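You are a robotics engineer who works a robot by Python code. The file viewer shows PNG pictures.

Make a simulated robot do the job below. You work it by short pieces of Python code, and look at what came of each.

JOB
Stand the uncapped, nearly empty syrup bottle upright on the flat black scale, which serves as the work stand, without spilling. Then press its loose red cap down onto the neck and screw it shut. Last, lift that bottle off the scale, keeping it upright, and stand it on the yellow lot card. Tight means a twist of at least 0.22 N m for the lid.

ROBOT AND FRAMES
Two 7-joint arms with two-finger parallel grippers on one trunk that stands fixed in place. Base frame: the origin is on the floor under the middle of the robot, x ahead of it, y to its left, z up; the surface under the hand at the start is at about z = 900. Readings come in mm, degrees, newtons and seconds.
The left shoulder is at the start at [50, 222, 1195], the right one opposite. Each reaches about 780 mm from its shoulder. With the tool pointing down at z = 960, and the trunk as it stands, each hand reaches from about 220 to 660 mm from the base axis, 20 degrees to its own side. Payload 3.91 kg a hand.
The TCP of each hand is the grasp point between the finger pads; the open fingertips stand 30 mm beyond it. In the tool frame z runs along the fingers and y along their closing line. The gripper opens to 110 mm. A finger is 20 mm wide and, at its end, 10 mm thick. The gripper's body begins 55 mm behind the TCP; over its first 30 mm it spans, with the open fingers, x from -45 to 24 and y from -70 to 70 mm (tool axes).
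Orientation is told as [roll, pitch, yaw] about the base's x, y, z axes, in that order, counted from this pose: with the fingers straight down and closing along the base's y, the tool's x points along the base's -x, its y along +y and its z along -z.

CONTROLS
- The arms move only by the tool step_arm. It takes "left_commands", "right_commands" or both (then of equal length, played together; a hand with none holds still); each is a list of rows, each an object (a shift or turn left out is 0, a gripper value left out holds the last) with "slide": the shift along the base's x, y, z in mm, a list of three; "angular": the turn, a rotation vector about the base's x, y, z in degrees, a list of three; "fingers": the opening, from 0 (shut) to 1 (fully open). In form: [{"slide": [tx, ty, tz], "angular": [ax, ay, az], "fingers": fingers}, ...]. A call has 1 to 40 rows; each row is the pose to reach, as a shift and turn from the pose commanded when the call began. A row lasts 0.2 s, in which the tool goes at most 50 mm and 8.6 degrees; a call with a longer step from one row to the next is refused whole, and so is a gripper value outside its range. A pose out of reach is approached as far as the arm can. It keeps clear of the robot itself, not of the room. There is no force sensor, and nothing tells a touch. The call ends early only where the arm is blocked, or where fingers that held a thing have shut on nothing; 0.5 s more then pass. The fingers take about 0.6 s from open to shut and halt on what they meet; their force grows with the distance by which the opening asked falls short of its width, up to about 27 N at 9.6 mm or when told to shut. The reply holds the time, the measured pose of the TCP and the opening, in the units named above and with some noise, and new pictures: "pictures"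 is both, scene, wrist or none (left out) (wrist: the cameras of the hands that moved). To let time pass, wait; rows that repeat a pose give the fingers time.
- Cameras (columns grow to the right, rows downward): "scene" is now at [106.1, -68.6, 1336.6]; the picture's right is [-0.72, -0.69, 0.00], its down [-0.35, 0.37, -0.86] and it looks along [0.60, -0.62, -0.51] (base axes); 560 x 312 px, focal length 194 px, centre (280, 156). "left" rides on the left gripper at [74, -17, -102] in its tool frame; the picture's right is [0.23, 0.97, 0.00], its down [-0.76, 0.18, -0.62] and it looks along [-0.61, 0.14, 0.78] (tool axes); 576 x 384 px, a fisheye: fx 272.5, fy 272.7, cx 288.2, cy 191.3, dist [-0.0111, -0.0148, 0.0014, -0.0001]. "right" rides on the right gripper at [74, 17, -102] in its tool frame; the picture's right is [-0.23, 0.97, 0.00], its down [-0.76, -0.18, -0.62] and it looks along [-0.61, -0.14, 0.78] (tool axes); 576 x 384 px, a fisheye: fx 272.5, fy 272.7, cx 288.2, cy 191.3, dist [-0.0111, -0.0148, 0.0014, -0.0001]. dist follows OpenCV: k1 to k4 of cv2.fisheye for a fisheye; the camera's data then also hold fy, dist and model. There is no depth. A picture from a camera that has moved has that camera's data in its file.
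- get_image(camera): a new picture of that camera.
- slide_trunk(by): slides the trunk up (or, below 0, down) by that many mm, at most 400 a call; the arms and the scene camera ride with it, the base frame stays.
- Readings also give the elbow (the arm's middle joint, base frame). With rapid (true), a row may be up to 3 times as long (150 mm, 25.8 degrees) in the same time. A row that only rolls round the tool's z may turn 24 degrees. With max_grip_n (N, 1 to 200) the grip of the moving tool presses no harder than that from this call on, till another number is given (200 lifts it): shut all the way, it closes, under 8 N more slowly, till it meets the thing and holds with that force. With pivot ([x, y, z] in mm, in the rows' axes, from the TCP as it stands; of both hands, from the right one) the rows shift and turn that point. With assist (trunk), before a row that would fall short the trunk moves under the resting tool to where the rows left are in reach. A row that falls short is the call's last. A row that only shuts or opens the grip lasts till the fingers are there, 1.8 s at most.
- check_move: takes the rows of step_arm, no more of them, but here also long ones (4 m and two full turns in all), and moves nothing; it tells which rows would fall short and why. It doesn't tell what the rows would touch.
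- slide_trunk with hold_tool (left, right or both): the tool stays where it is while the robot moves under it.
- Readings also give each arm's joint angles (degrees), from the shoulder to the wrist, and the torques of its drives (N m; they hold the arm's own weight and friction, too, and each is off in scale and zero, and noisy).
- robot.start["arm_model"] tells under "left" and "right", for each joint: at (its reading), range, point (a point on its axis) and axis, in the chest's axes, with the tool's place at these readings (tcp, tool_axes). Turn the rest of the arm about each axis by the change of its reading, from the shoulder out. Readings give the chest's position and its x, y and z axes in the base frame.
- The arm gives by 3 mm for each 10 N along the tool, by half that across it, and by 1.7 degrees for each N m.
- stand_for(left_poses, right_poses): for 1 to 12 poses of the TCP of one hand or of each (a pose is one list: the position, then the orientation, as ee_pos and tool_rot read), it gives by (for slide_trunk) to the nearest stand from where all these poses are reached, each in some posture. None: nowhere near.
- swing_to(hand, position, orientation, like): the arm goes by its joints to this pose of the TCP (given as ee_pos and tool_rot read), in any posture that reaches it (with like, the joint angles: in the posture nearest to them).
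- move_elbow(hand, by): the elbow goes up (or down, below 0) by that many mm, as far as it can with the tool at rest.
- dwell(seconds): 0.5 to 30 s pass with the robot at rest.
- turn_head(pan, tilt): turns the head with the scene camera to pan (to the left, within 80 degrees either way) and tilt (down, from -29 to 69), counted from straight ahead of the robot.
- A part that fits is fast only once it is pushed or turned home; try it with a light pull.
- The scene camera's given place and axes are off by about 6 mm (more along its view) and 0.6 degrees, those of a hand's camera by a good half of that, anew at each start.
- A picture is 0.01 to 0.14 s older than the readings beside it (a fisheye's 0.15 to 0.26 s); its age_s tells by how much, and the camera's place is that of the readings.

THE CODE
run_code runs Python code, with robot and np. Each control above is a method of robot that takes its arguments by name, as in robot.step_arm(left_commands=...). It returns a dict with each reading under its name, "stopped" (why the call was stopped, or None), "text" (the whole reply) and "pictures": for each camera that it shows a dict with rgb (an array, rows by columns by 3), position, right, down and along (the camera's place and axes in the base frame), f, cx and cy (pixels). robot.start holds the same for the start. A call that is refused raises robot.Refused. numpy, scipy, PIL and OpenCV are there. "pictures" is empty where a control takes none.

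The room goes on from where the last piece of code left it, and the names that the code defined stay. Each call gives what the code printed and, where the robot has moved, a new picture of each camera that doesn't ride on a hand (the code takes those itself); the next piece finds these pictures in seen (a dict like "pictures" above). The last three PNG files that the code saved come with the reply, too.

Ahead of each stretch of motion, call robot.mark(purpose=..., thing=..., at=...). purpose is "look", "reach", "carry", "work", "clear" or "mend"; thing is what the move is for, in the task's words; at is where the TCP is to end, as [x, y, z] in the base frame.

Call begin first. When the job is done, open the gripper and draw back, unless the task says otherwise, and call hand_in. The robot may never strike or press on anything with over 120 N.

Request:
begin()

```text
The code runs in /workdir/runs/start0.
t: 0.0
left_ee_pos: [277.8, -25.1, 1370.1]
left_tool_rot: [0.0, 0.0, 0.0]
left_opening: 109.7
left_joint angles: [139.3, 4.4, -77.0, 72.2, -43.4, 115.2, -95.3]
left_joint torques: [11.25, 4.18, 2.29, -2.1, 0.12, 0.03, -0.02]
left_elbow: [240.1, 226.2, 1425.6]
right_ee_pos: [159.7, -553.9, 1309.6]
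right_tool_rot: [0.1, 0.0, 0.1]
right_opening: 110.0
right_joint angles: [136.0, 10.2, 64.3, 83.7, 44.9, 105.3, 69.0]
right_joint torques: [6.08, -5.44, -4.77, -2.98, -0.13, -0.03, 0.04]
right_elbow: [245.2, -295.3, 1407.2]
trunk travel left (down, up): [-437.0, 45.0]
chest position: [-0.2, -0.6, 1195.0]
chest axes: [[1.0, 0.0, 0.0], [0.0, 1.0, 0.0], [0.0, 0.0, 1.0]]
head pan, tilt: [-46.1, 30.5]
at 0 s; pictures: scene
```

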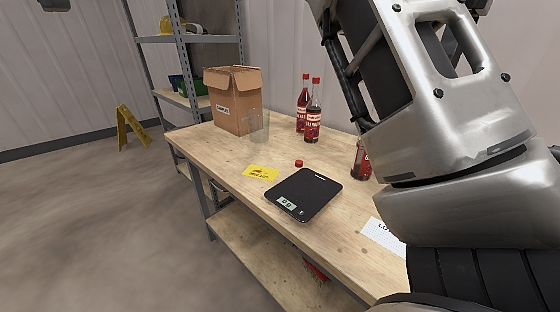

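```python
from PIL import Image
import json
print(robot.start.keys())
print(robot.start['text'])
print(robot.start['arm_model'])
def save(p,name,s=2):
    im=Image.fromarray(np.asarray(p['rgb']).astype(np.uint8))
    im=im.resize((int(im.width*s),int(im.height*s)),Image.LANCZOS); im.save(name)
P={}
for c in ['scene','left','right']:
    r=robot.get_image(camera=c)
    p=r['pictures'][c]; P[c]=p
    print(c,{k:v for k,v in p.items() if k!='rgb'})
    save(p,c+'.png',2.5 if c=='scene' else 2)
```

```text
dict_keys(['stopped', 'text', 't', 'left_ee_pos', 'left_tool_rot', 'left_opening', 'left_joint angles', 'left_joint torques', 'left_elbow', 'right_ee_pos', 'right_tool_rot', 'right_opening', 'right_joint angles', 'right_joint torques', 'right_elbow', 'trunk travel left (down, up)', 'chest position', 'chest axes', 'head pan, tilt', 'pictures', 'arm_model'])
t: 0.0
left_ee_pos: [277.8, -25.1, 1370.1]
left_tool_rot: [0.0, 0.0, 0.0]
left_opening: 109.7
left_joint angles: [139.3, 4.4, -77.0, 72.2, -43.4, 115.2, -95.3]
left_joint torques: [11.25, 4.18, 2.29, -2.1, 0.12, 0.03, -0.02]
left_elbow: [240.1, 226.2, 1425.6]
right_ee_pos: [159.7, -553.9, 1309.6]
right_tool_rot: [0.1, 0.0, 0.1]
right_opening: 110.0
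right_joint angles: [136.0, 10.2, 64.3, 83.7, 44.9, 105.3, 69.0]
right_joint torques: [6.08, -5.44, -4.77, -2.98, -0.13, -0.03, 0.04]
right_elbow: [245.2, -295.3, 1407.2]
trunk travel left (down, up): [-437.0, 45.0]
chest position: [-0.2, -0.6, 1195.0]
chest axes: [[1.0, 0.0, 0.0], [0.0, 1.0, 0.0], [0.0, 0.0, 1.0]]
head pan, tilt: [-46.1, 30.5]
{'left': {'at': [139.31, 4.45, -76.99, 72.19, -43.43, 115.16, -95.27], 'range': [[-66.0, 170.0], [-23.0, 147.0], [-147.0, 147.0], [2.0, 144.0], [-164.0, 164.0], [-115.0, 115.0], [-172.0, 172.0]], 'point': [[50.0, 157.8, 0.0], [50.0, 222.2, 0.0], [108.0, 229.2, 67.5], [241.0, 225.9, 229.1], [261.8, 150.3, 281.4], [278.1, -26.2, 364.8], [278.1, -26.2, 309.8]], 'axis': [[0.0, -1.0, 0.0], [-0.7583, 0.0, 0.6519], [-0.65, -0.0775, -0.756], [0.7502, -0.2245, -0.6219], [-0.0831, 0.9011, -0.4255], [0.9958, 0.092, 0.0003], [-0.0003, 0.0004, 1.0]], 'slides': [False, False, False, False, False, False, False], 'tcp': [278.1, -26.3, 174.8], 'tool_axes': [[-1.0, -0.0002, -0.0003], [-0.0002, 1.0, -0.0004], [0.0003, -0.0004, -1.0]]}, 'right': {'at': [135.99, 10.17, 64.27, 83.68, 44.91, 105.27, 69.03], 'range': [[-66.0, 170.0], [-23.0, 147.0], [-147.0, 147.0], [2.0, 144.0], [-164.0, 164.0], [-115.0, 115.0], [-172.0, 172.0]], 'point': [[50.0, -157.8, 0.0], [50.0, -222.2, 0.0], [111.1, -238.0, 63.2], [245.0, -292.5, 214.4], [227.8, -377.1, 252.4], [160.2, -553.5, 304.1], [160.2, -553.5, 249.1]], 'axis': [[0.0, -1.0, 0.0], [0.7193, 0.0, -0.6947], [0.6838, -0.1766, 0.708], [0.5947, -0.4272, -0.681], [-0.345, -0.9008, 0.2639], [0.9339, -0.3576, 0.0], [-0.0002, -0.0004, -1.0]], 'slides': [False, False, False, False, False, False, False], 'tcp': [160.2, -553.6, 114.1], 'tool_axes': [[-1.0, -0.0003, 0.0002], [-0.0003, 1.0, -0.0004], [-0.0002, -0.0004, -1.0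]]}}
scene {'position': array([ 106.1,  -68.6, 1336.6]), 'right': array([-0.72 , -0.694,  0.   ]), 'down': array([-0.3521,  0.3653, -0.8617]), 'along': array([ 0.598 , -0.6204, -0.5074]), 'f': 193.8, 'cx': 280.0, 'cy': 156.0, 'age_s': 0.052}
left {'position': array([ 205.5,  -42.5, 1471.3]), 'right': array([-2.268e-01,  9.739e-01, -7.000e-04]), 'down': array([0.7618, 0.1779, 0.623 ]), 'along': array([ 0.6069,  0.1407, -0.7822]), 'f': 272.5, 'cx': 288.2, 'cy': 191.3, 'fy': 272.7, 'dist': array([-0.0111, -0.0148,  0.0014, -0.0001]), 'model': 'fisheye', 'age_s': 0.187}
right {'position': array([  85.5, -534.4, 1410.8]), 'right': array([ 2.274e-01,  9.738e-01, -4.000e-04]), 'down': array([ 0.7622, -0.1777,  0.6225]), 'along': array([ 0.6062, -0.1418, -0.7826]), 'f': 272.5, 'cx': 288.2, 'cy': 191.3, 'fy': 272.7, 'dist': array([-0.0111, -0.0148,  0.0014, -0.0001]), 'model': 'fisheye', 'age_s': 0.178}
at 0 s; pictures: scene.png, left.png, right.png
```

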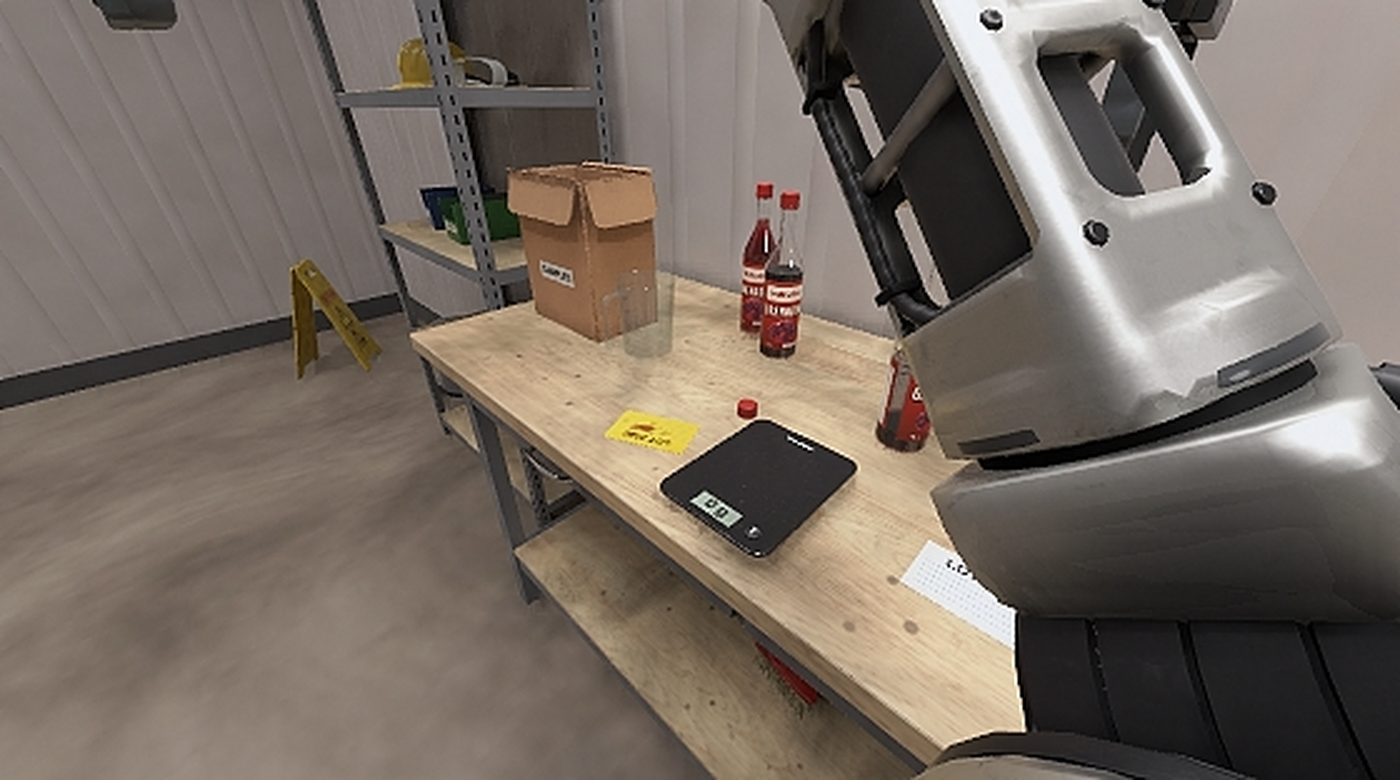

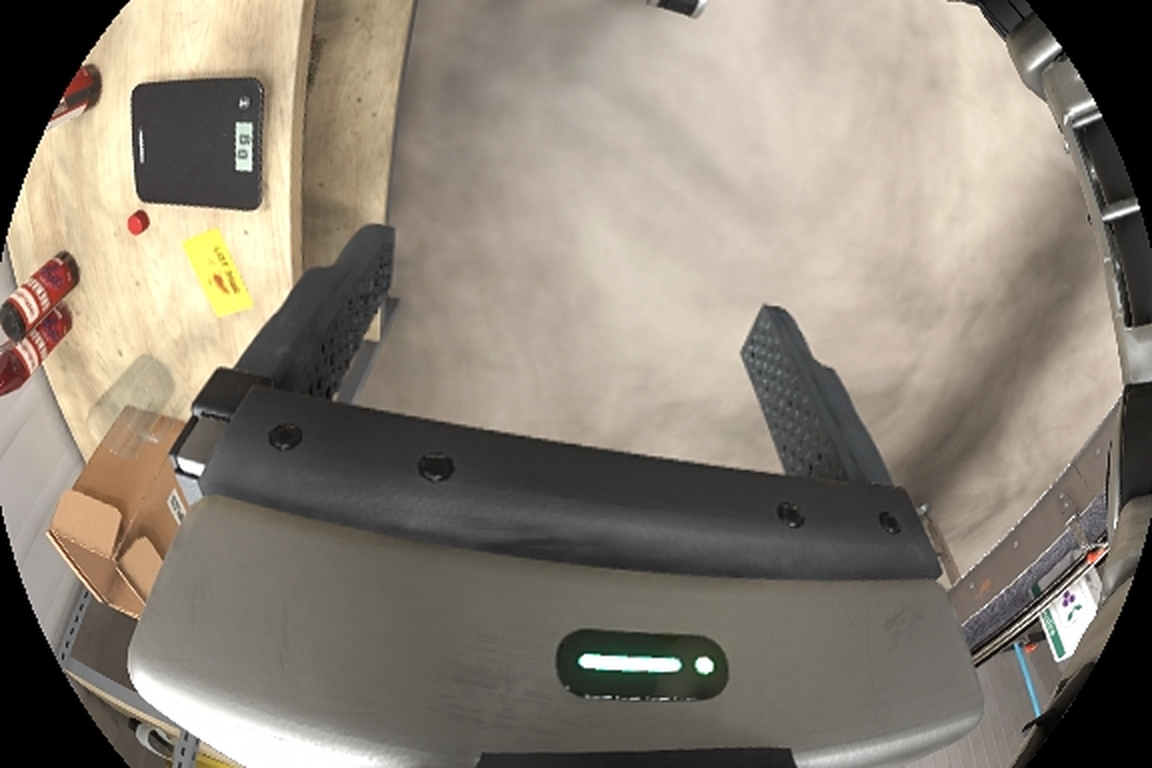

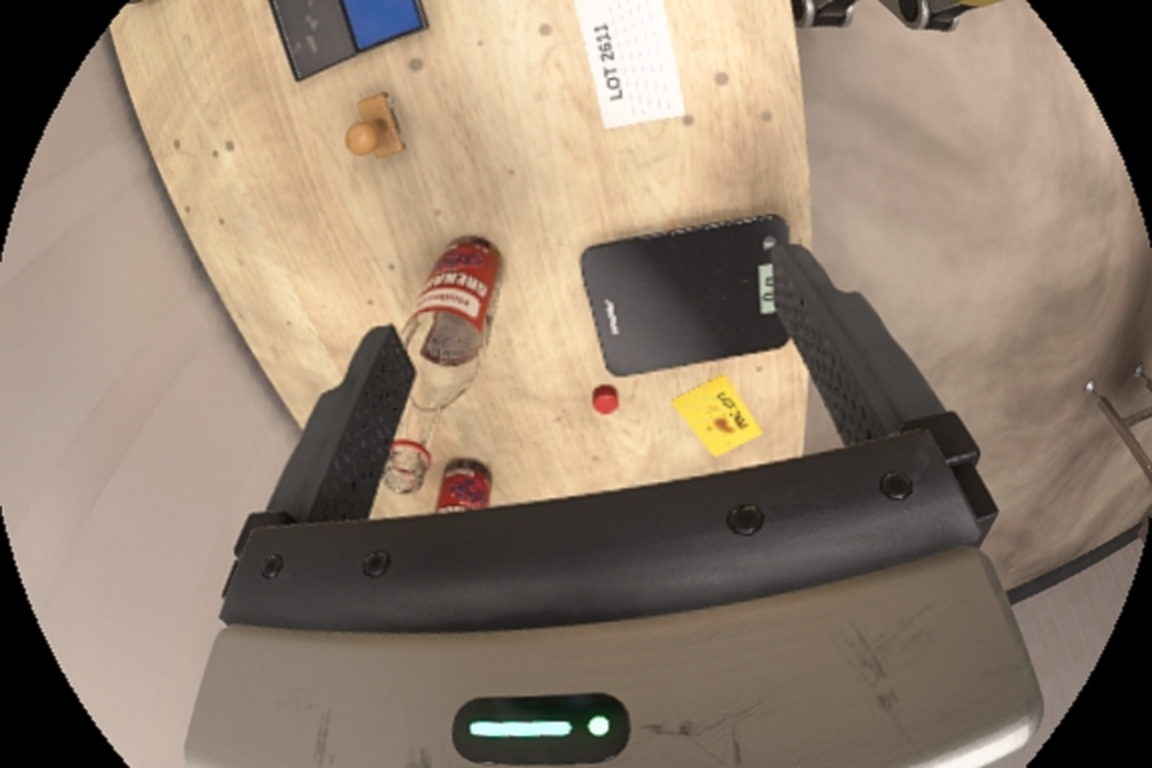

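```python
import cv2
from scipy.spatial.transform import Rotation as Rot
from scipy.optimize import least_squares
def ray(p,u,v):
    if p.get('model')=='fisheye':
        x=(u-p['cx'])/p['f']; y=(v-p['cy'])/p['fy']
        td=np.hypot(x,y); k=p['dist']; t=td
        for i in range(20):
            f=t*(1+k[0]*t**2+k[1]*t**4+k[2]*t**6+k[3]*t**8)-td
            df=1+3*k[0]*t**2+5*k[1]*t**4+7*k[2]*t**6+9*k[3]*t**8
            t-=f/df
        s=np.sin(t)/max(td,1e-9)
        d=np.array([x*s,y*s,np.cos(t)])
    else:
        d=np.array([(u-p['cx'])/p['f'],(v-p['cy'])/p['f'],1.]); d/=np.linalg.norm(d)
    w=d[0]*np.array(p['right'])+d[1]*np.array(p['down'])+d[2]*np.array(p['along'])
    return np.array(p['position'],float),w/np.linalg.norm(w)
def proj(p,X):
    X=np.atleast_2d(np.array(X,float))-np.array(p['position'])
    x=X@np.array(p['right']);y=X@np.array(p['down']);z=X@np.array(p['along'])
    if p.get('model')=='fisheye':
        r=np.hypot(x,y);t=np.arctan2(r,z);k=p['dist']
        td=t*(1+k[0]*t**2+k[1]*t**4+k[2]*t**6+k[3]*t**8)
        s=td/np.maximum(r,1e-9)
        return np.c_[p['cx']+p['f']*x*s,p['cy']+p['fy']*y*s]
    return np.c_[p['cx']+p['f']*x/z,p['cy']+p['f']*y/z]
def onz(p,u,v,z):
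    o,d=ray(p,u,v); return o+d*(z-o[2])/d[2]
def tri(obs):
    A=np.zeros((3,3));b=np.zeros(3);rs=[]
    for p,u,v in obs:
        o,d=ray(p,u,v);M=np.eye(3)-np.outer(d,d);A+=M;b+=M@o;rs.append((o,M))
    X=np.linalg.solve(A,b)
    return X.round(1),[round(float(np.linalg.norm(M@(X-o))),1) for o,M in rs]
from PIL import ImageDraw
def crop(p,box,name,s=8,grid=10,pts=None,gamma=1.0):
    a=np.asarray(p['rgb']).astype(float)
    if gamma!=1: a=255*(a/255)**gamma
    im=Image.fromarray(a.astype(np.uint8)).crop(box)
    im=im.resize((im.width*s,im.height*s),Image.BICUBIC)
    d=ImageDraw.Draw(im)
    if grid:
        for u in range((box[0]//grid+1)*grid,box[2],grid):
            x=(u-box[0]+.5)*s; d.line([(x,0),(x,8)],fill='cyan'); d.text((x+2,8),str(u),fill='cyan')
        for v in range((box[1]//grid+1)*grid,box[3],grid):
            y=(v-box[1]+.5)*s; d.line([(0,y),(8,y)],fill='cyan'); d.text((10,y-4),str(v),fill='cyan')
    if pts is not None:
        for u,v in pts:
            x=(u-box[0]+.5)*s;y=(v-box[1]+.5)*s
            d.ellipse([x-1,y-1,x+1,y+1],fill='lime')
    im.save(name); return im
P0=dict(P)
print('cap',tri([(P['scene'],747/2.5,407/2.5),(P['left'],68.5,110.5),(P['right'],302,199)]))
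print('card',tri([(P['scene'],652/2.5,432/2.5),(P['left'],108.5,136),(P['right'],358.5,208)]))
print('btn',tri([(P['scene'],753/2.5,532/2.5),(P['left'],122,51),(P['right'],384.5,121)]))
crop(P['scene'],(225,125,395,235),'a.png',8)
crop(P['right'],(170,95,410,265),'b.png',6)
crop(P['left'],(0,20,170,210),'c.png',6)
```

```text
cap (array([ 504.3, -596.4,  913. ]), [6.0, 4.0, 2.6])
card (array([ 579.4, -460.4,  898.1]), [6.2, 4.6, 2.1])
btn (array([ 332.9, -391.7,  919.5]), [1.3, 1.7, 0.6])
at 0 s; pictures: a.png, b.png, c.png
```

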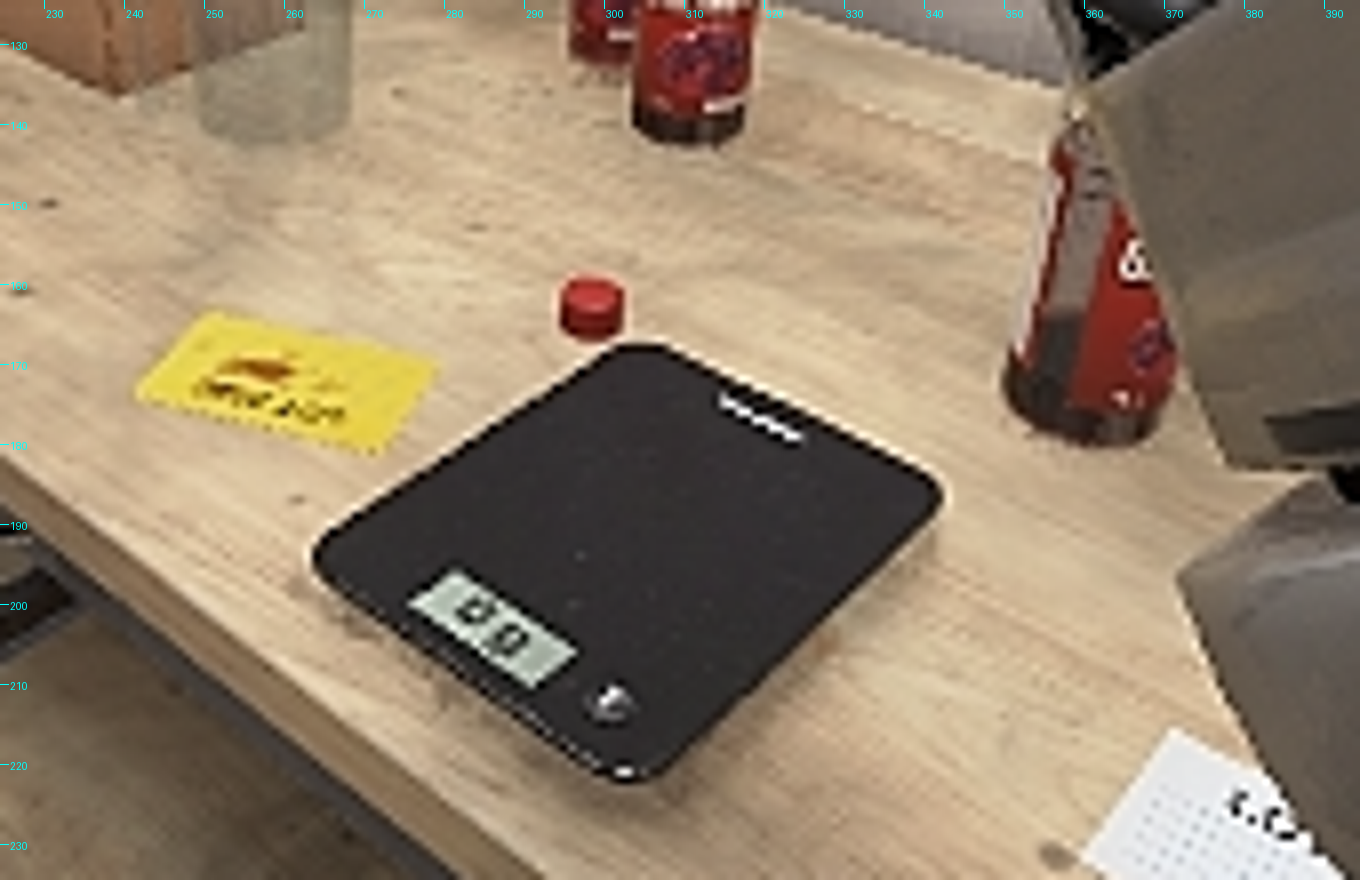

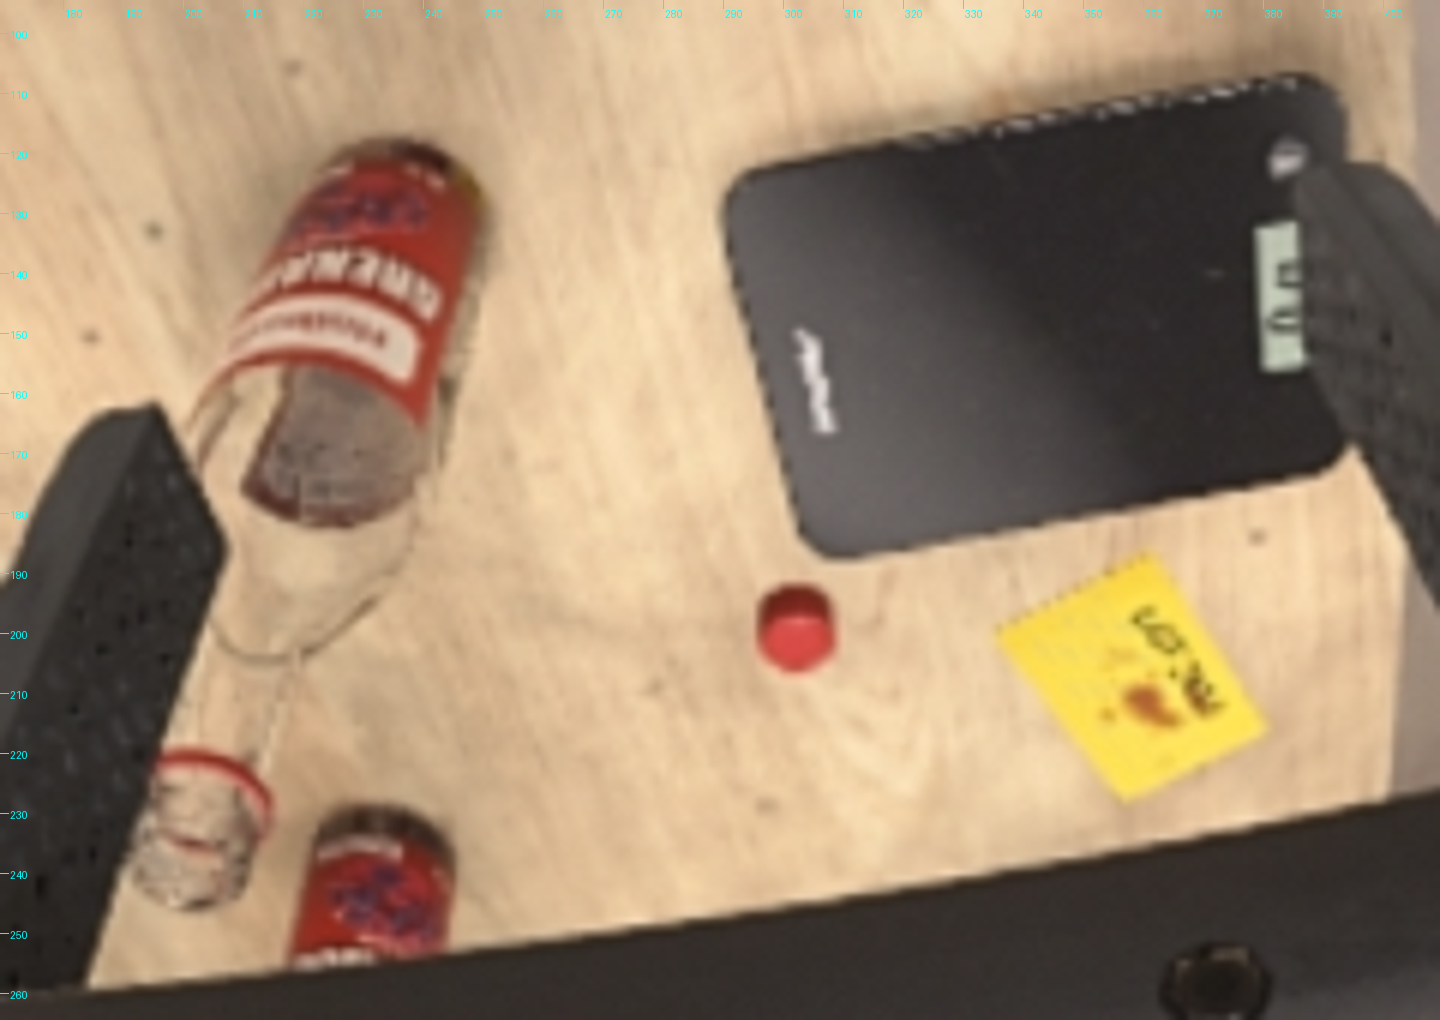

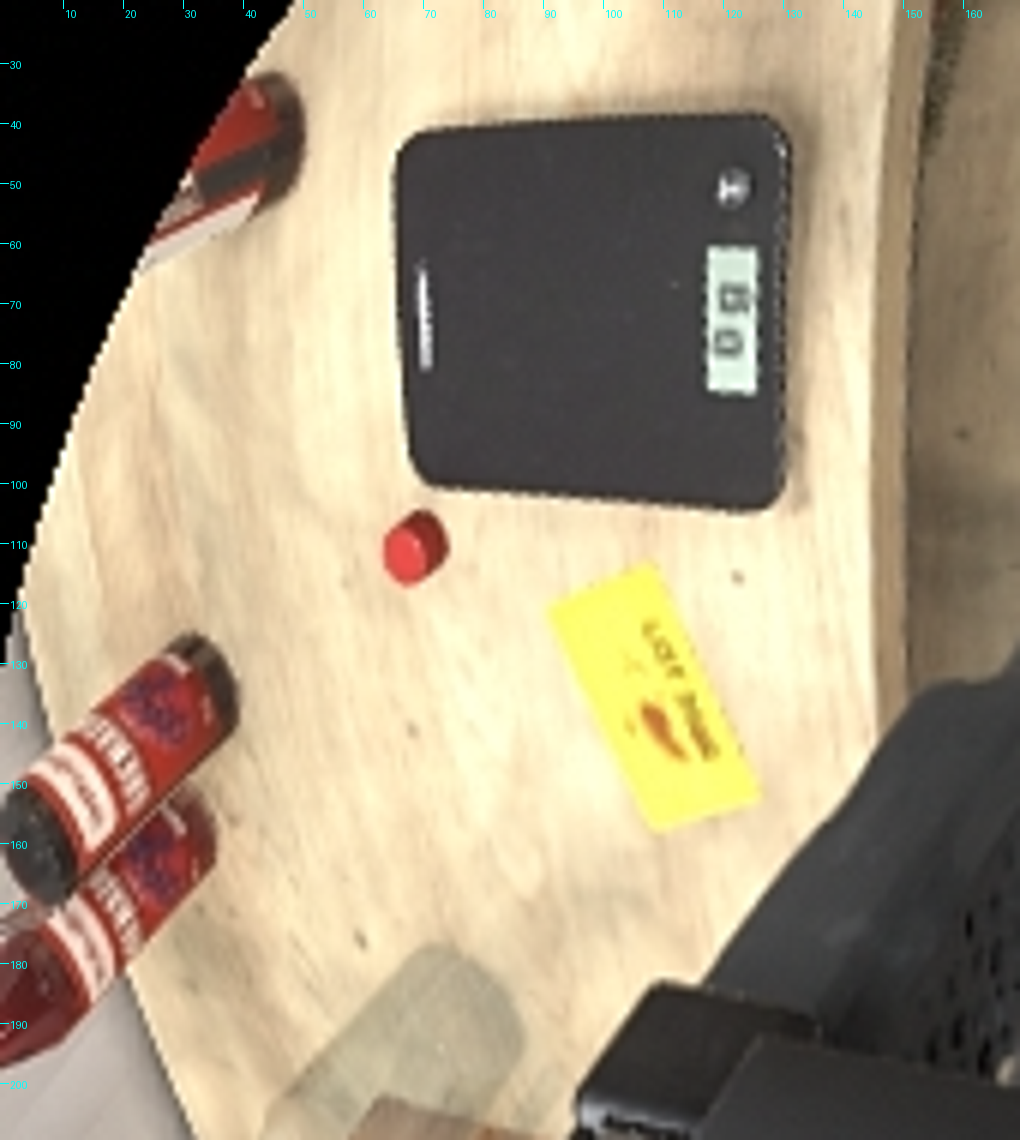

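```python
S=lambda x,y:(225+x/8,125+y/8)
Rr=lambda x,y:(170+x/6,95+y/6)
L=lambda x,y:(x/6,20+y/6)
pts={
'A':dict(scene=S(212,311),right=Rr(1125,803),left=L(657,833)),
'B':dict(scene=S(441,362),right=Rr(993,631),left=L(547,606)),
'C':dict(scene=S(381,456),right=Rr(1153,551),left=L(651,562)),
'D':dict(scene=S(133,394),right=Rr(1270,728),left=L(762,798)),
'd1':dict(scene=S(455,571),right=Rr(1263,372),left=L(707,391)),
'd2':dict(scene=S(578,650),right=Rr(1255,226),left=L(706,246)),
'd3':dict(scene=S(533,690),right=Rr(1297,221),left=L(757,246)),
'd4':dict(scene=S(408,607),left=L(757,393)),
'btn':dict(scene=S(611,702),right=Rr(1288,158),left=L(733,187)),
'l1':dict(scene=S(718,397),right=Rr(826,433),left=L(426,369)),
'l2':dict(scene=S(801,437),right=Rr(803,330),left=L(421,262)),
'cap':dict(scene=S(591,294),right=Rr(797,641),left=L(405,556)),
'k1':dict(scene=S(297,499),right=Rr(1257,537),left=L(738,577)),
'k2':dict(right=Rr(767,805),left=L(411,730),scene=S(475,226)),
'p1':dict(scene=S(1173,729),right=(606/2,128/2)),
'p2':dict(scene=S(1082,860),right=(685/2,116/2)),
'k3':dict(scene=S(1056,856),right=(688/2,120/2)),
'k4':dict(scene=(911/2.5,628/2.5),right=(722/2,79/2)),
'k5':dict(scene=(850/2.5,627/2.5),right=(766/2,117/2)),
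}
def adj(p,x):
    q=dict(p); R=Rot.from_rotvec(np.radians(x[3:6])).as_matrix()
    q['position']=np.array(p['position'])+x[:3]
    for k in ['right','down','along']: q[k]=R@np.array(p[k])
    return q
names=list(pts); cams=['scene','left','right']
X0=np.array([tri([(P0[c],*uv) for c,uv in pts[n].items()])[0] for n in names])
tabl=['A','B','C','D','k1','k2','p1','p2','k3','k4','k5']; scl=['d1','d2','d3','d4','l1','l2']
def res(x):
    r=[]
    C={c:adj(P0[c],x[6*i:6*i+6]) for i,c in enumerate(cams)}
    for i,c in enumerate(cams):
        s=(4,.4) if c=='scene' else (2.2,.22)
        r+=list(x[6*i:6*i+3]/s[0])+list(x[6*i+3:6*i+6]/s[1])
    X=x[20:].reshape(-1,3)
    for n,Xi in zip(names,X):
        for c,uv in pts[n].items(): r+=list((proj(C[c],Xi)[0]-uv)/.4)
        if n in tabl: r.append((Xi[2]-x[18])/.5)
        if n in scl: r.append((Xi[2]-x[19])/.5)
    return np.array(r)
sol=least_squares(res,np.r_[np.zeros(18),900,920,X0.ravel()])
np.set_printoptions(suppress=True,precision=2,linewidth=160)
print(sol.cost,sol.x[:18].reshape(3,6),sol.x[18:20])
for n,X in zip(names,sol.x[20:].reshape(-1,3)): print(n,X)
C0={c:adj(P0[c],sol.x[6*i:6*i+6]) for i,c in enumerate(cams)}
zt,zs=sol.x[18:20]
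print('scale corners')
for xy in [(640,330),(960,495),(630,797),(298,556)]: print(onz(C0['scene'],*S(*xy),zs))
for xy in [(390,133),(795,108),(785,515),(410,487)]: print(onz(C0['left'],*L(*xy),zs))
print('table edge',[onz(C0['scene'],u/2.5,v/2.5,zt) for u,v in [(412,337),(940,750),(660,278),(890,340)]])
print('bottles',[onz(C0['scene'],u/2.5,v/2.5,zt) for u,v in [(778,348),(757,327),(900,437),(648,346),(600,341),(537,313),(657,322)]])
print('stamp',onz(C0['right'],190,62,zt),'pad',onz(C0['right'],149,40,zt),onz(C0['right'],213,14,zt))
```

```text
41.01959125594471 [[ 4.95 -6.29 -8.96  0.37  0.01 -0.1 ]
 [ 0.97  0.97 -0.35  0.14 -0.11  0.05]
 [-2.47  0.94  3.06  0.09  0.12  0.18]] [899.29 913.89]
A [ 652.47 -466.09  899.32]
B [ 535.1  -515.22  899.18]
C [ 506.62 -446.27  899.41]
D [ 621.29 -396.81  899.49]
d1 [ 419.88 -401.6   914.18]
d2 [ 358.9  -401.89  914.22]
d3 [ 359.77 -381.65  913.04]
d4 [ 419.63 -377.37  913.9 ]
btn [ 333.1  -388.41  918.17]
l1 [ 413.48 -565.55  913.9 ]
l2 [ 367.3  -565.16  914.07]
cap [ 508.81 -594.86  913.35]
k1 [ 509.9  -400.7   899.21]
k2 [ 615.28 -627.66  899.06]
p1 [ 191.44 -529.96  899.37]
p2 [ 192.25 -454.7   899.47]
k3 [ 197.74 -451.98  899.24]
k4 [ 161.6  -412.99  899.22]
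k5 [ 204.18 -374.34  899.19]
scale corners
[ 471.18 -585.43  913.89]
[ 301.4  -578.76  913.89]
[ 305.67 -364.6   913.89]
[ 470.95 -366.75  913.89]
[ 305.33 -585.74  913.89]
[ 303.48 -364.22  913.89]
[ 471.08 -365.64  913.89]
[ 472.86 -584.44  913.89]
table edge [array([1209.51, -329.87,  899.29]), array([ 102.99, -329.72,  899.29]), array([1122.28, -961.56,  899.29]), array([  464.58, -1011.52,   899.29])]
bottles [array([ 611.4 , -820.55,  899.29]), array([ 707.95, -875.37,  899.29]), array([ 301.35, -698.18,  899.29]), array([ 809.7 , -646.26,  899.29]), array([ 900.93, -593.28,  899.29]), array([1138.01, -584.28,  899.29]), array([ 890.13, -742.72,  899.29])]
stamp [ 127.51 -737.85  899.29] pad [  50.39 -805.6   899.29] [  51.25 -665.37  899.29]
at 0 s; pictures: none, as the robot has not moved
```

```python
def circ(c,r,n=40):
    a=np.linspace(0,2*np.pi,n,endpoint=False); return np.c_[c[0]+r*np.cos(a),c[1]+r*np.sin(a),np.full(n,c[2])]
# base outline points
bp=[onz(C0['scene'],*S(*xy),zt+3) for xy in [(1004,385),(1020,415),(1055,437),(1100,445),(1140,437),(1162,418)]]
bp+=[onz(C0['right'],*Rr(*xy),zt+3) for xy in [(335,153),(390,137),(440,147),(475,175),(489,210)]]
bp+=[onz(C0['left'],*L(*xy),zt+3) for xy in [(270,71),(295,90),(304,130),(298,175),(280,198)]]
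bp=np.array(bp);print(bp)
s=least_squares(lambda x:np.hypot(bp[:,0]-x[0],bp[:,1]-x[1])-x[2],[300,-700,33]);print(s.x)
for z in range(1160,1230,10): print(z,onz(C0['right'],*Rr(190,868),z),onz(C0['right'],*Rr(203,805),z))
AM=robot.start['arm_model']
def fk(side,q,chest=(0,0,1195)):
    m=AM[side];T=np.eye(4);pts=[]
    for i in range(7):
        a=np.array(m['axis'][i]);a=a/np.linalg.norm(a);p=np.array(m['point'][i])
        pts.append(T[:3,:3]@p+T[:3,3]+chest)
        R=Rot.from_rotvec(a*np.radians(q[i]-m['at'][i])).as_matrix()
        Ti=np.eye(4);Ti[:3,:3]=R;Ti[:3,3]=p-R@p;T=T@Ti
    return T[:3,:3]@np.array(m['tcp'])+T[:3,3]+chest,T[:3,:3]@np.array(m['tool_axes']).T,np.array(pts)
for e in [2,10,15,20,25,30,40,50]:
    q=list(AM['right']['at']);q[3]=e;t,R,pp=fk('right',q);print(e,np.linalg.norm(pp[5]-pp[1]))
for pose in [[509,-595,933,0,0,141],[508,-594,933,0,3,141],[508,-594,933,0,-3,141],[507,-593,933,0,6,141],[507,-593,933,0,-6,141],[300,-700,1180,0,0,116],[372,-452,1200,0,0,116],[579,-456,1200,0,0,150],[579,-456,1170,0,0,150],[579,-456,1200,0,6,156]]:
    print(pose,robot.stand_for(right_poses=[pose])['text'])
```

```text
[[ 330.19 -679.63  902.29]
 [ 314.15 -662.96  902.29]
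 [ 295.47 -658.4   902.29]
 [ 278.58 -666.55  902.29]
 [ 268.2  -684.31  902.29]
 [ 266.76 -704.87  902.29]
 [ 267.99 -707.38  902.29]
 [ 267.39 -686.85  902.29]
 [ 275.46 -671.26  902.29]
 [ 288.63 -662.67  902.29]
 [ 302.69 -661.83  902.29]
 [ 268.56 -688.9   902.29]
 [ 280.3  -668.22  902.29]
 [ 300.57 -660.64  902.29]
 [ 322.17 -665.46  902.29]
 [ 332.41 -680.28  902.29]]
[ 300.81 -694.75   34.54]
1160 [ 338.21 -721.73 1160.  ] [ 318.12 -708.42 1160.  ]
1170 [ 328.16 -714.31 1170.  ] [ 308.86 -701.53 1170.  ]
1180 [ 318.11 -706.9  1180.  ] [ 299.6  -694.63 1180.  ]
1190 [ 308.06 -699.48 1190.  ] [ 290.34 -687.74 1190.  ]
1200 [ 298.   -692.06 1200.  ] [ 281.07 -680.85 1200.  ]
1210 [ 287.95 -684.65 1210.  ] [ 271.81 -673.96 1210.  ]
1220 [ 277.9  -677.23 1220.  ] [ 262.55 -667.07 1220.  ]
2 586.1784141328956
10 586.831373558674
15 585.7876480746069
20 583.6291371225926
25 580.3599528360662
30 575.9863233623594
40 563.9611470776574
50 547.6452086753942
[509, -595, 933, 0, 0, 141] by: None
[508, -594, 933, 0, 3, 141] by: None
[508, -594, 933, 0, -3, 141] by: None
[507, -593, 933, 0, 6, 141] by: None
[507, -593, 933, 0, -6, 141] by: None
[300, -700, 1180, 0, 0, 116] by: None
[372, -452, 1200, 0, 0, 116] by: 0.0
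[579, -456, 1200, 0, 0, 150] by: None
[579, -456, 1170, 0, 0, 150] by: None
[579, -456, 1200, 0, 6, 156] by: None
at 0 s; pictures: scene
```

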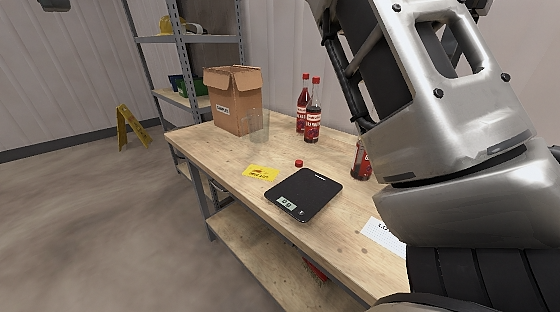

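```python
R0=np.diag([-1.,1,-1])
def RPY(r): return Rot.from_euler('xyz',r,degrees=True)
def toolR(r): return RPY(r).as_matrix()@R0
cur={'right':(np.array(robot.start['right_ee_pos'],float),RPY(robot.start['right_tool_rot'])),'left':(np.array(robot.start['left_ee_pos'],float),RPY(robot.start['left_tool_rot']))}
def chk(side,poses):
    p0,r0=cur[side]
    rows=[{'slide':list(map(float,np.array(p)-p0)),'angular':list(map(float,(r*r0.inv()).as_rotvec(degrees=True)))} for p,r in poses]
    return robot.check_move(**{side+'_commands':rows})['text']
def lean(head,tilt,roll=0):
    # fingers point toward heading `head`, tilted `tilt` from straight down; camera on the far/top side
    return RPY([0,tilt,head+180])*Rot.from_euler('z',roll,degrees=True)
print(lean(-39,10).as_matrix()@R0)
for t in [0,5,10,20]:
    print('bottle',t,chk('right',[([301,-695,1180],lean(-62,t))]))
for t in [0,5,10,15,20]:
    z=(lean(-39,t).as_matrix()@R0)[:,2]
    print('cap',t,chk('right',[(np.array([509,-595,912])-22*z,lean(-39,t))]))
for t in [0,10,15,20,30]:
    z=(lean(-24,t).as_matrix()@R0)[:,2]
    print('card',t,chk('right',[(np.array([579,-456,1192])-22*z,lean(-24,t))]))
for b in [(388,-475),(372,-452),(360,-445)]:
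  for t in [90,80]:
    print('left',b,t,chk('left',[([b[0],b[1],1040],lean(-64,t))]))
```

```text
[[ 0.77 -0.63  0.13]
 [-0.62 -0.78 -0.11]
 [ 0.17  0.   -0.98]]
bottle 0 every row is in reach
bottle 5 every row is in reach
bottle 10 every row is in reach
bottle 20 every row is in reach
cap 0 right hand would fall short: row 1 (row 1: the arm is stretched; short by 13.0 mm and 3.0 degrees; no clear posture reaches the last pose from here; it does with the tool turned by [3.0, -30.0, 0.0] degrees about the base axes; with assist the robot looks for a place from which the rows are in reach)
cap 5 every row is in reach
cap 10 every row is in reach
cap 15 every row is in reach
cap 20 every row is in reach
card 0 right hand would fall short: row 1 (row 1: the arm is stretched; short by 44.0 mm and 15.0 degrees; no clear posture reaches the last pose from here; it does with the tool turned by [-12.0, -27.0, 0.0] degrees about the base axes; with assist the robot looks for a place from which the rows are in reach)
card 10 every row is in reach
card 15 every row is in reach
card 20 every row is in reach
card 30 every row is in reach
left (388, -475) 90 left hand would fall short: row 1 (row 1: joint 2 at its end (1 is at the shoulder); short by 139.0 mm and 33.0 degrees; no clear posture reaches the last pose from here; with assist the robot looks for a place from which the rows are in reach)
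left (388, -475) 80 left hand would fall short: row 1 (row 1: the arm would meet the robot's body; short by 161.0 mm and 37.0 degrees; no clear posture reaches the last pose from here; with assist the robot looks for a place from which the rows are in reach)
left (372, -452) 90 left hand would fall short: row 1 (row 1: joint 2 at its end (1 is at the shoulder); short by 89.0 mm and 22.0 degrees; no clear posture reaches the last pose from here; with assist the robot looks for a place from which the rows are in reach)
left (372, -452) 80 left hand would fall short: row 1 (row 1: the arm would meet the robot's body; short by 151.0 mm and 36.0 degrees; no clear posture reaches the last pose from here; with assist the robot looks for a place from which the rows are in reach)
left (360, -445) 90 left hand would fall short: row 1 (row 1: joint 2 at its end (1 is at the shoulder); short by 83.0 mm and 21.0 degrees; no clear posture reaches the last pose from here; with assist the robot looks for a place from which the rows are in reach)
left (360, -445) 80 left hand would fall short: row 1 (row 1: the arm would meet the robot's body; short by 153.0 mm and 37.0 degrees; no clear posture reaches the last pose from here; with assist the robot looks for a place from which the rows are in reach)
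at 0 s; pictures: scene
```

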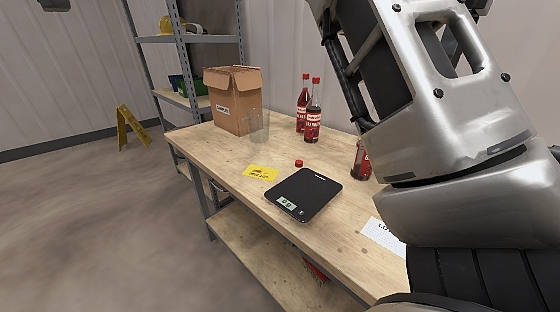

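```python
from scipy.optimize import minimize
rg=np.array(AM['left']['range'])
best=None
for k in range(30):
    q0=rg[:,0]+np.random.rand(7)*(rg[:,1]-rg[:,0]);q0[0]=80
    f=lambda q:(lambda t:t[1]+0.002*(t[2]-1100)**2+0.002*(t[0]-350)**2)(fk('left',q)[0])
    s=minimize(f,q0,bounds=rg)
    if best is None or s.fun<best.fun:best=s
print(best.x,fk('left',best.x))
for y in [-330,-350,-370,-385,-400]:
    for x,h in [(340,-88),(385,-82)]:
        print(x,y,chk('left',[([x,-200,1200],lean(h,70)),([x,y,1100],lean(h,88))]),'|',robot.stand_for(left_poses=[[x,y,1100,0,88,h+180]])['text'])
```

```text
[ 72.42 -23.   -89.99  67.16  -0.02  -4.    97.74] (array([ 334.11, -390.11, 1105.03]), array([[-0.43,  0.9 ,  0.06],
       [-0.01,  0.07, -1.  ],
       [-0.9 , -0.43, -0.02]]), array([[  50.  ,  157.8 , 1195.  ],
       [  50.  ,  222.2 , 1195.  ],
       [ 128.37,  187.39, 1170.2 ],
       [ 303.75,   87.53, 1114.65],
       [ 322.54,   -4.64, 1108.66],
       [ 322.06, -200.53, 1108.83],
       [ 325.55, -255.4 , 1107.75]]))
340 -330 every row is in reach | by: 0.0
385 -330 every row is in reach | by: -100.0
340 -350 every row is in reach | by: -100.0
385 -350 every row is in reach | by: -100.0
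340 -370 every row is in reach | by: -100.0
385 -370 every row is in reach | by: -100.0
340 -385 every row is in reach | by: -100.0
385 -385 every row is in reach | by: -100.0
340 -400 left hand would fall short: row 2 (row 2: joint 2 at its end (1 is at the shoulder); short by 9.0 mm and 1.0 degrees; no clear posture reaches the last pose from here; with assist the robot looks for a place from which the rows are in reach) | by: None
385 -400 left hand would fall short: row 2 (row 2: joint 2 at its end (1 is at the shoulder); short by 16.0 mm and 1.0 degrees; no clear posture reaches the last pose from here; with assist the robot looks for a place from which the rows are in reach) | by: None
at 0 s; pictures: scene
```

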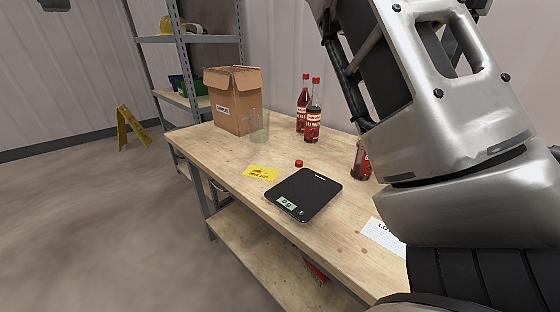

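```python
cmd={'p':np.array([159.8,-553.8,1309.6]),'r':RPY([0,0,0]),'f':1.0}
LOG=[]; PICS=[]
def ease(n,a=0.3):
    t=np.linspace(0,1,2001); v=np.minimum(1,np.minimum(t,1-t)/a); v=np.sin(v*np.pi/2)
    s=np.cumsum(v); s=(s-s[0])/(s[-1]-s[0]); return np.interp(np.arange(1,n+1)/n,t,s)
def plan(fun,vmax=40,wmax=8.2,nmin=2,a=0.3):
    # fun(s)->(p,r,f)
    for n in range(nmin,41):
        ps=[fun(0)]+[fun(s) for s in ease(n,a)]
        dv=max(np.linalg.norm(b[0]-a_[0]) for a_,b in zip(ps,ps[1:])); dw=max(np.degrees((b[1]*a_[1].inv()).magnitude()) for a_,b in zip(ps,ps[1:]))
        if dv<=vmax and dw<=wmax: return ps[1:]
    raise ValueError('too long')
def rows_of(ps):
    rows=[];prev=np.zeros(3)
    for p,r,f in ps:
        rv=(r*cmd['r'].inv()).as_rotvec(degrees=True); n=np.linalg.norm(rv)
        if n>1e-6:
            alt=rv-360*rv/n
            if np.linalg.norm(alt-prev)<np.linalg.norm(rv-prev): rv=alt
        prev=rv
        row={'slide':[float(x) for x in p-cmd['p']],'angular':[float(x) for x in rv]}
        if f is not None: row['fingers']=float(f)
        rows.append(row)
    return rows
def show(r):
    print('t',r['t'],'stopped',r['stopped'],'\n pos',r['right_ee_pos'],'rot',r['right_tool_rot'],'open',r['right_opening'],'\n q',r['right_joint angles'],'\n tau',r['right_joint torques'],'elbow',r['right_elbow'],'chest',r.get('chest position'),'\n cmd',cmd['p'],cmd['r'].as_euler('xyz',degrees=True))
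def run(ps,pictures=None,quiet=False,**kw):
    rows=rows_of(ps)
    if pictures: kw['pictures']=pictures
    r=robot.step_arm(right_commands=rows,**kw)
    cmd['p']=np.array(ps[-1][0],float);cmd['r']=ps[-1][1]
    if ps[-1][2] is not None: cmd['f']=ps[-1][2]
    LOG.append(r)
    if not quiet: show(r)
    if r['stopped'] or 'short' in r['text']: print(r['text'])
    return r
def test(ps): return robot.check_move(right_commands=rows_of(ps))['text']
def bez(P,s):
    P=[np.array(p,float) for p in P]
    while len(P)>1: P=[a+(b-a)*s for a,b in zip(P,P[1:])]
    return P[0]
def path(ctrl,r1=None,f1=None):
    p0,r0,f0=cmd['p'].copy(),cmd['r'],cmd['f']
    rv=(r1*r0.inv()).as_rotvec() if r1 is not None else np.zeros(3)
    return lambda s:(bez([p0]+list(ctrl),s),Rot.from_rotvec(rv*s)*r0,None if f1 is None else f0+(f1-f0)*s)
def snap(c):
    r=robot.get_image(camera=c); return r['pictures'][c]
ps=plan(path([[290,-684,1305],[301,-695,1255]],RPY([0,0,110]),0.68))
print(len(ps),test(ps))
if 'every row' in test(ps):
    robot.mark(purpose='reach',thing='uncapped syrup bottle',at=[301,-695,1178])
    r=run(ps)
    P1={c:snap(c) for c in ['right','scene']}; R1=r
    save(P1['right'],'a.png',2.5); save(P1['scene'],'b.png',2.5)
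```

```text
18 right hand would fall short: row 15, 16, 17, 18 (row 15: joint 6 at its end (1 is at the shoulder); short by 8.0 mm and 7.0 degrees; no clear posture reaches the last pose from here; it does with the tool turned by [-14.0, -5.0, 0.0] degrees about the base axes; with assist the robot looks for a place from which the rows are in reach)
at 0 s; pictures: scene
```

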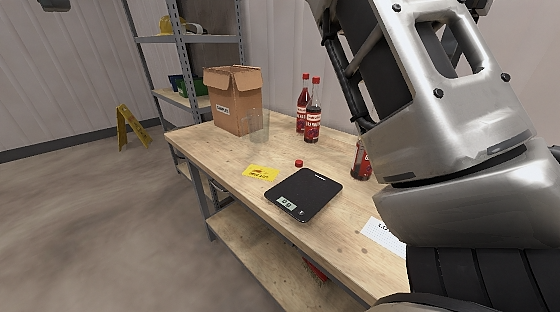

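```python
rb=lean(-62,15); zb=(rb.as_matrix()@R0)[:,2]
G=np.array([301,-695,1176.]); H=G-85*zb
ps=plan(path([H-45*zb,H],rb,0.68))
t=test(ps);print(len(ps),H,t)
if 'every row' in t:
    robot.mark(purpose='reach',thing='uncapped syrup bottle',at=list(G))
    r=run(ps)
    P1={c:snap(c) for c in ['right','scene']}; R1=r
    save(P1['right'],'a.png',2.5); save(P1['scene'],'b.png',2.5)
```

```text
19 [ 290.67 -675.58 1258.1 ] every row is in reach
t 4.1 stopped None 
 pos [289.6, -675.4, 1258.4] rot [0.3, 14.8, 118.1] open 74.9 
 q [140.8, 21.4, 92.9, 60.8, 43.5, 80.5, -21.4] 
 tau [7.86, -8.45, -3.9, -3.51, -0.05, -0.36, 0.0] elbow [218.6, -347.2, 1405.2] chest [-0.2, -0.5, 1195.0] 
 cmd [ 290.67 -675.58 1258.1 ] [  0.  15. 118.]
at 4 s; pictures: scene, a.png, b.png
```

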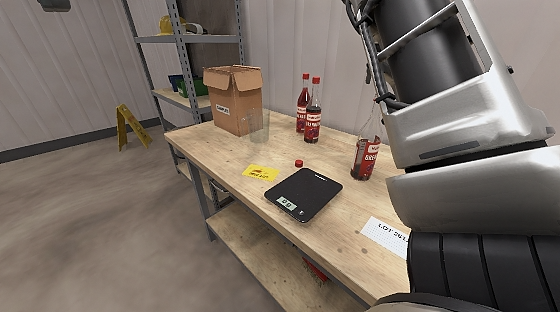

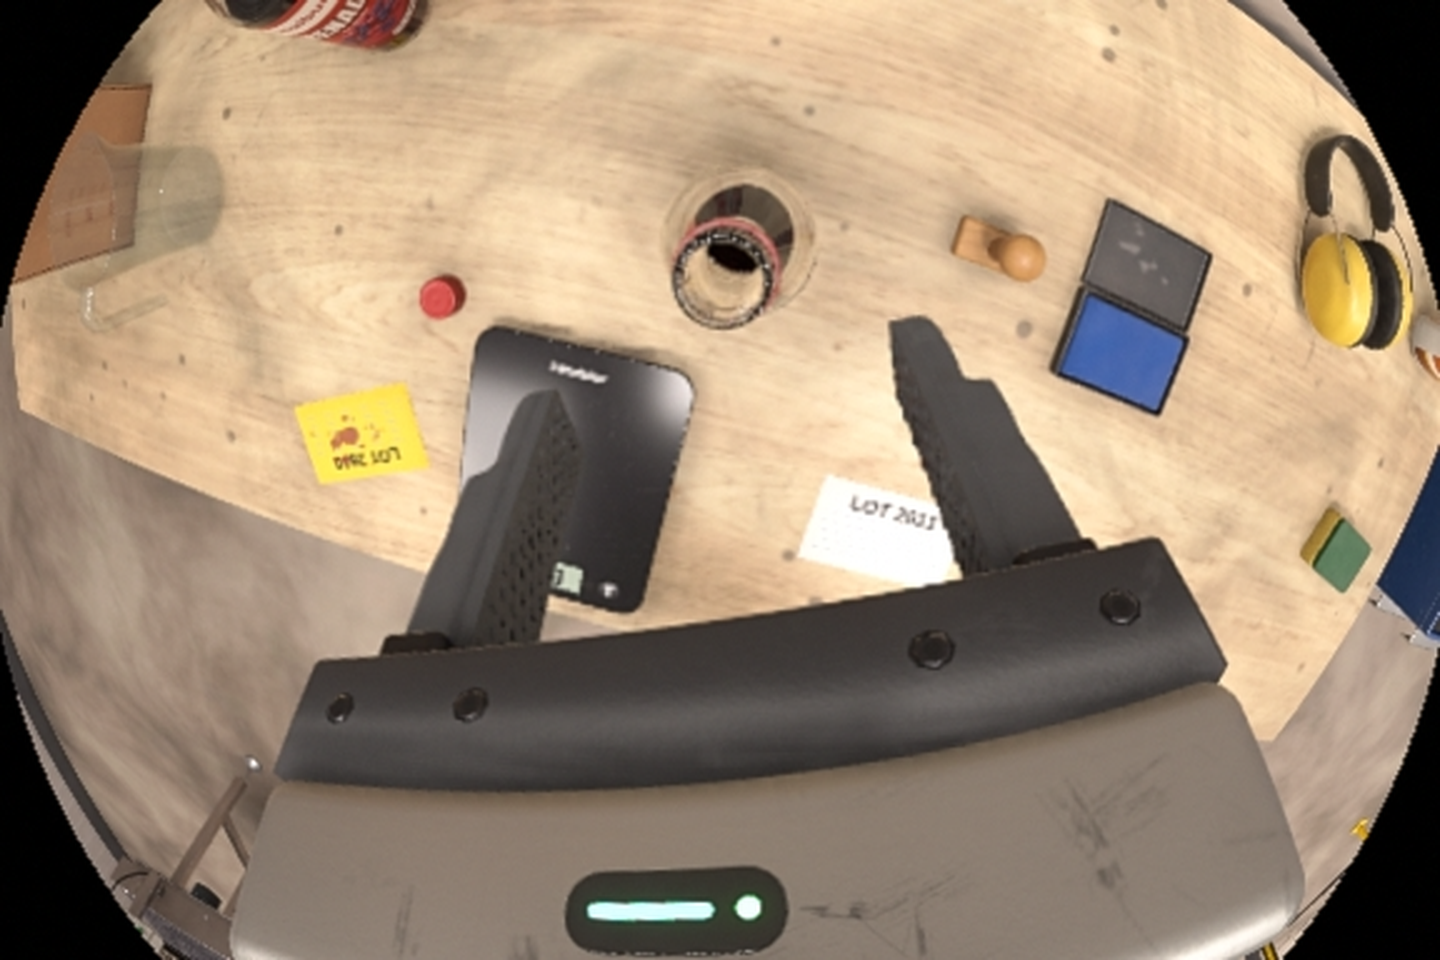

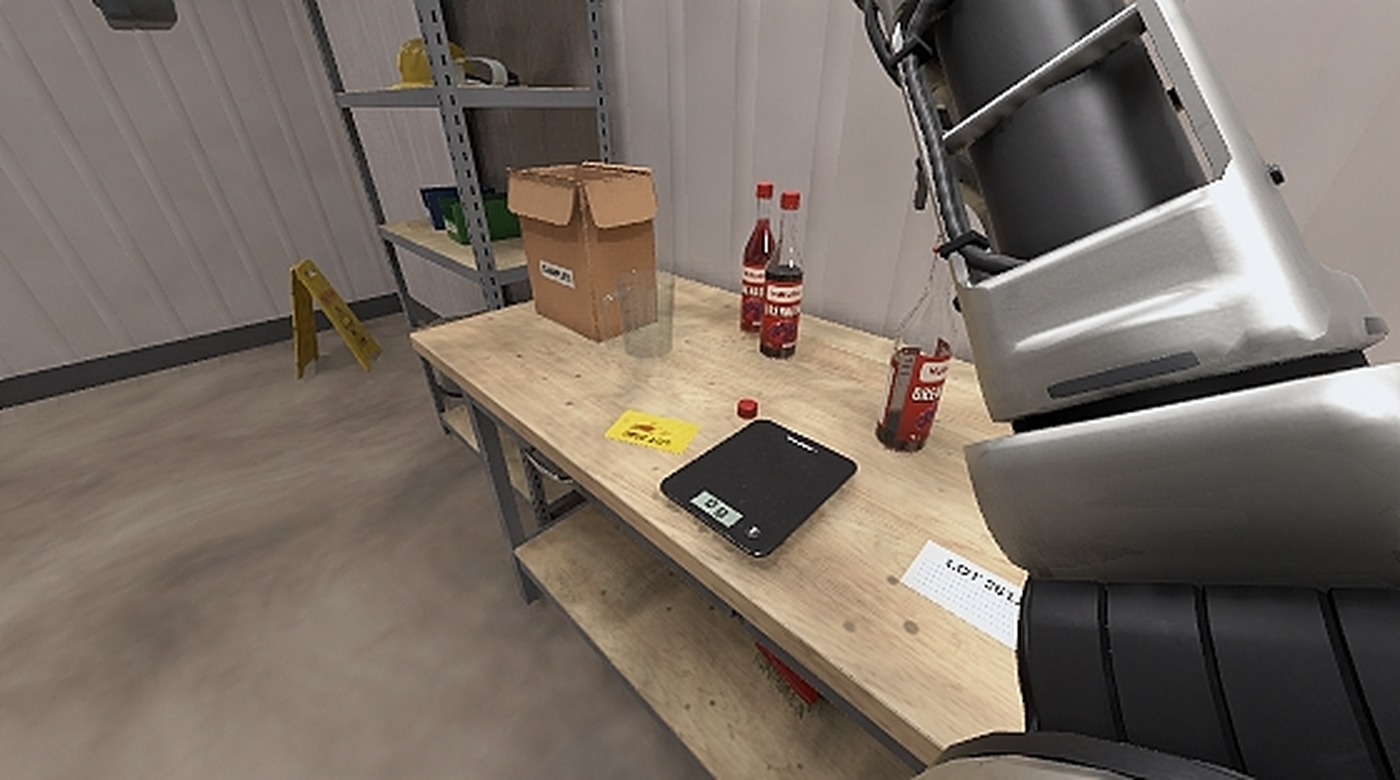

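```python
def avgsnap(c,n=5):
    rs=[robot.get_image(camera=c) for i in range(n)]
    pp=[r['pictures'][c] for r in rs]; q=dict(pp[0])
    for k in ['position','right','down','along']: q[k]=np.mean([p[k] for p in pp],0)
    q['rgb']=np.mean([np.asarray(p['rgb'],float) for p in pp],0)
    q['sd']=np.std([p['position'] for p in pp],0); q['rs']=[{k:v for k,v in r.items() if k!='pictures'} for r in rs]
    return q
p=avgsnap('right'); P1['right']=p
print(p['position'],p['sd']); print(p['rs'][0]['text']);print(p['rs'][1]['text'])
crop(p,(255,60,335,140),'a.png',12)
crop(p,(80,75,290,255),'b.png',6)
crop(p,(310,70,500,250),'c.png',6)
```

```text
[ 294.8 -721.1 1376.1] [0. 0. 0.]
taken
taken
at 4 s; pictures: a.png, b.png, c.png
```

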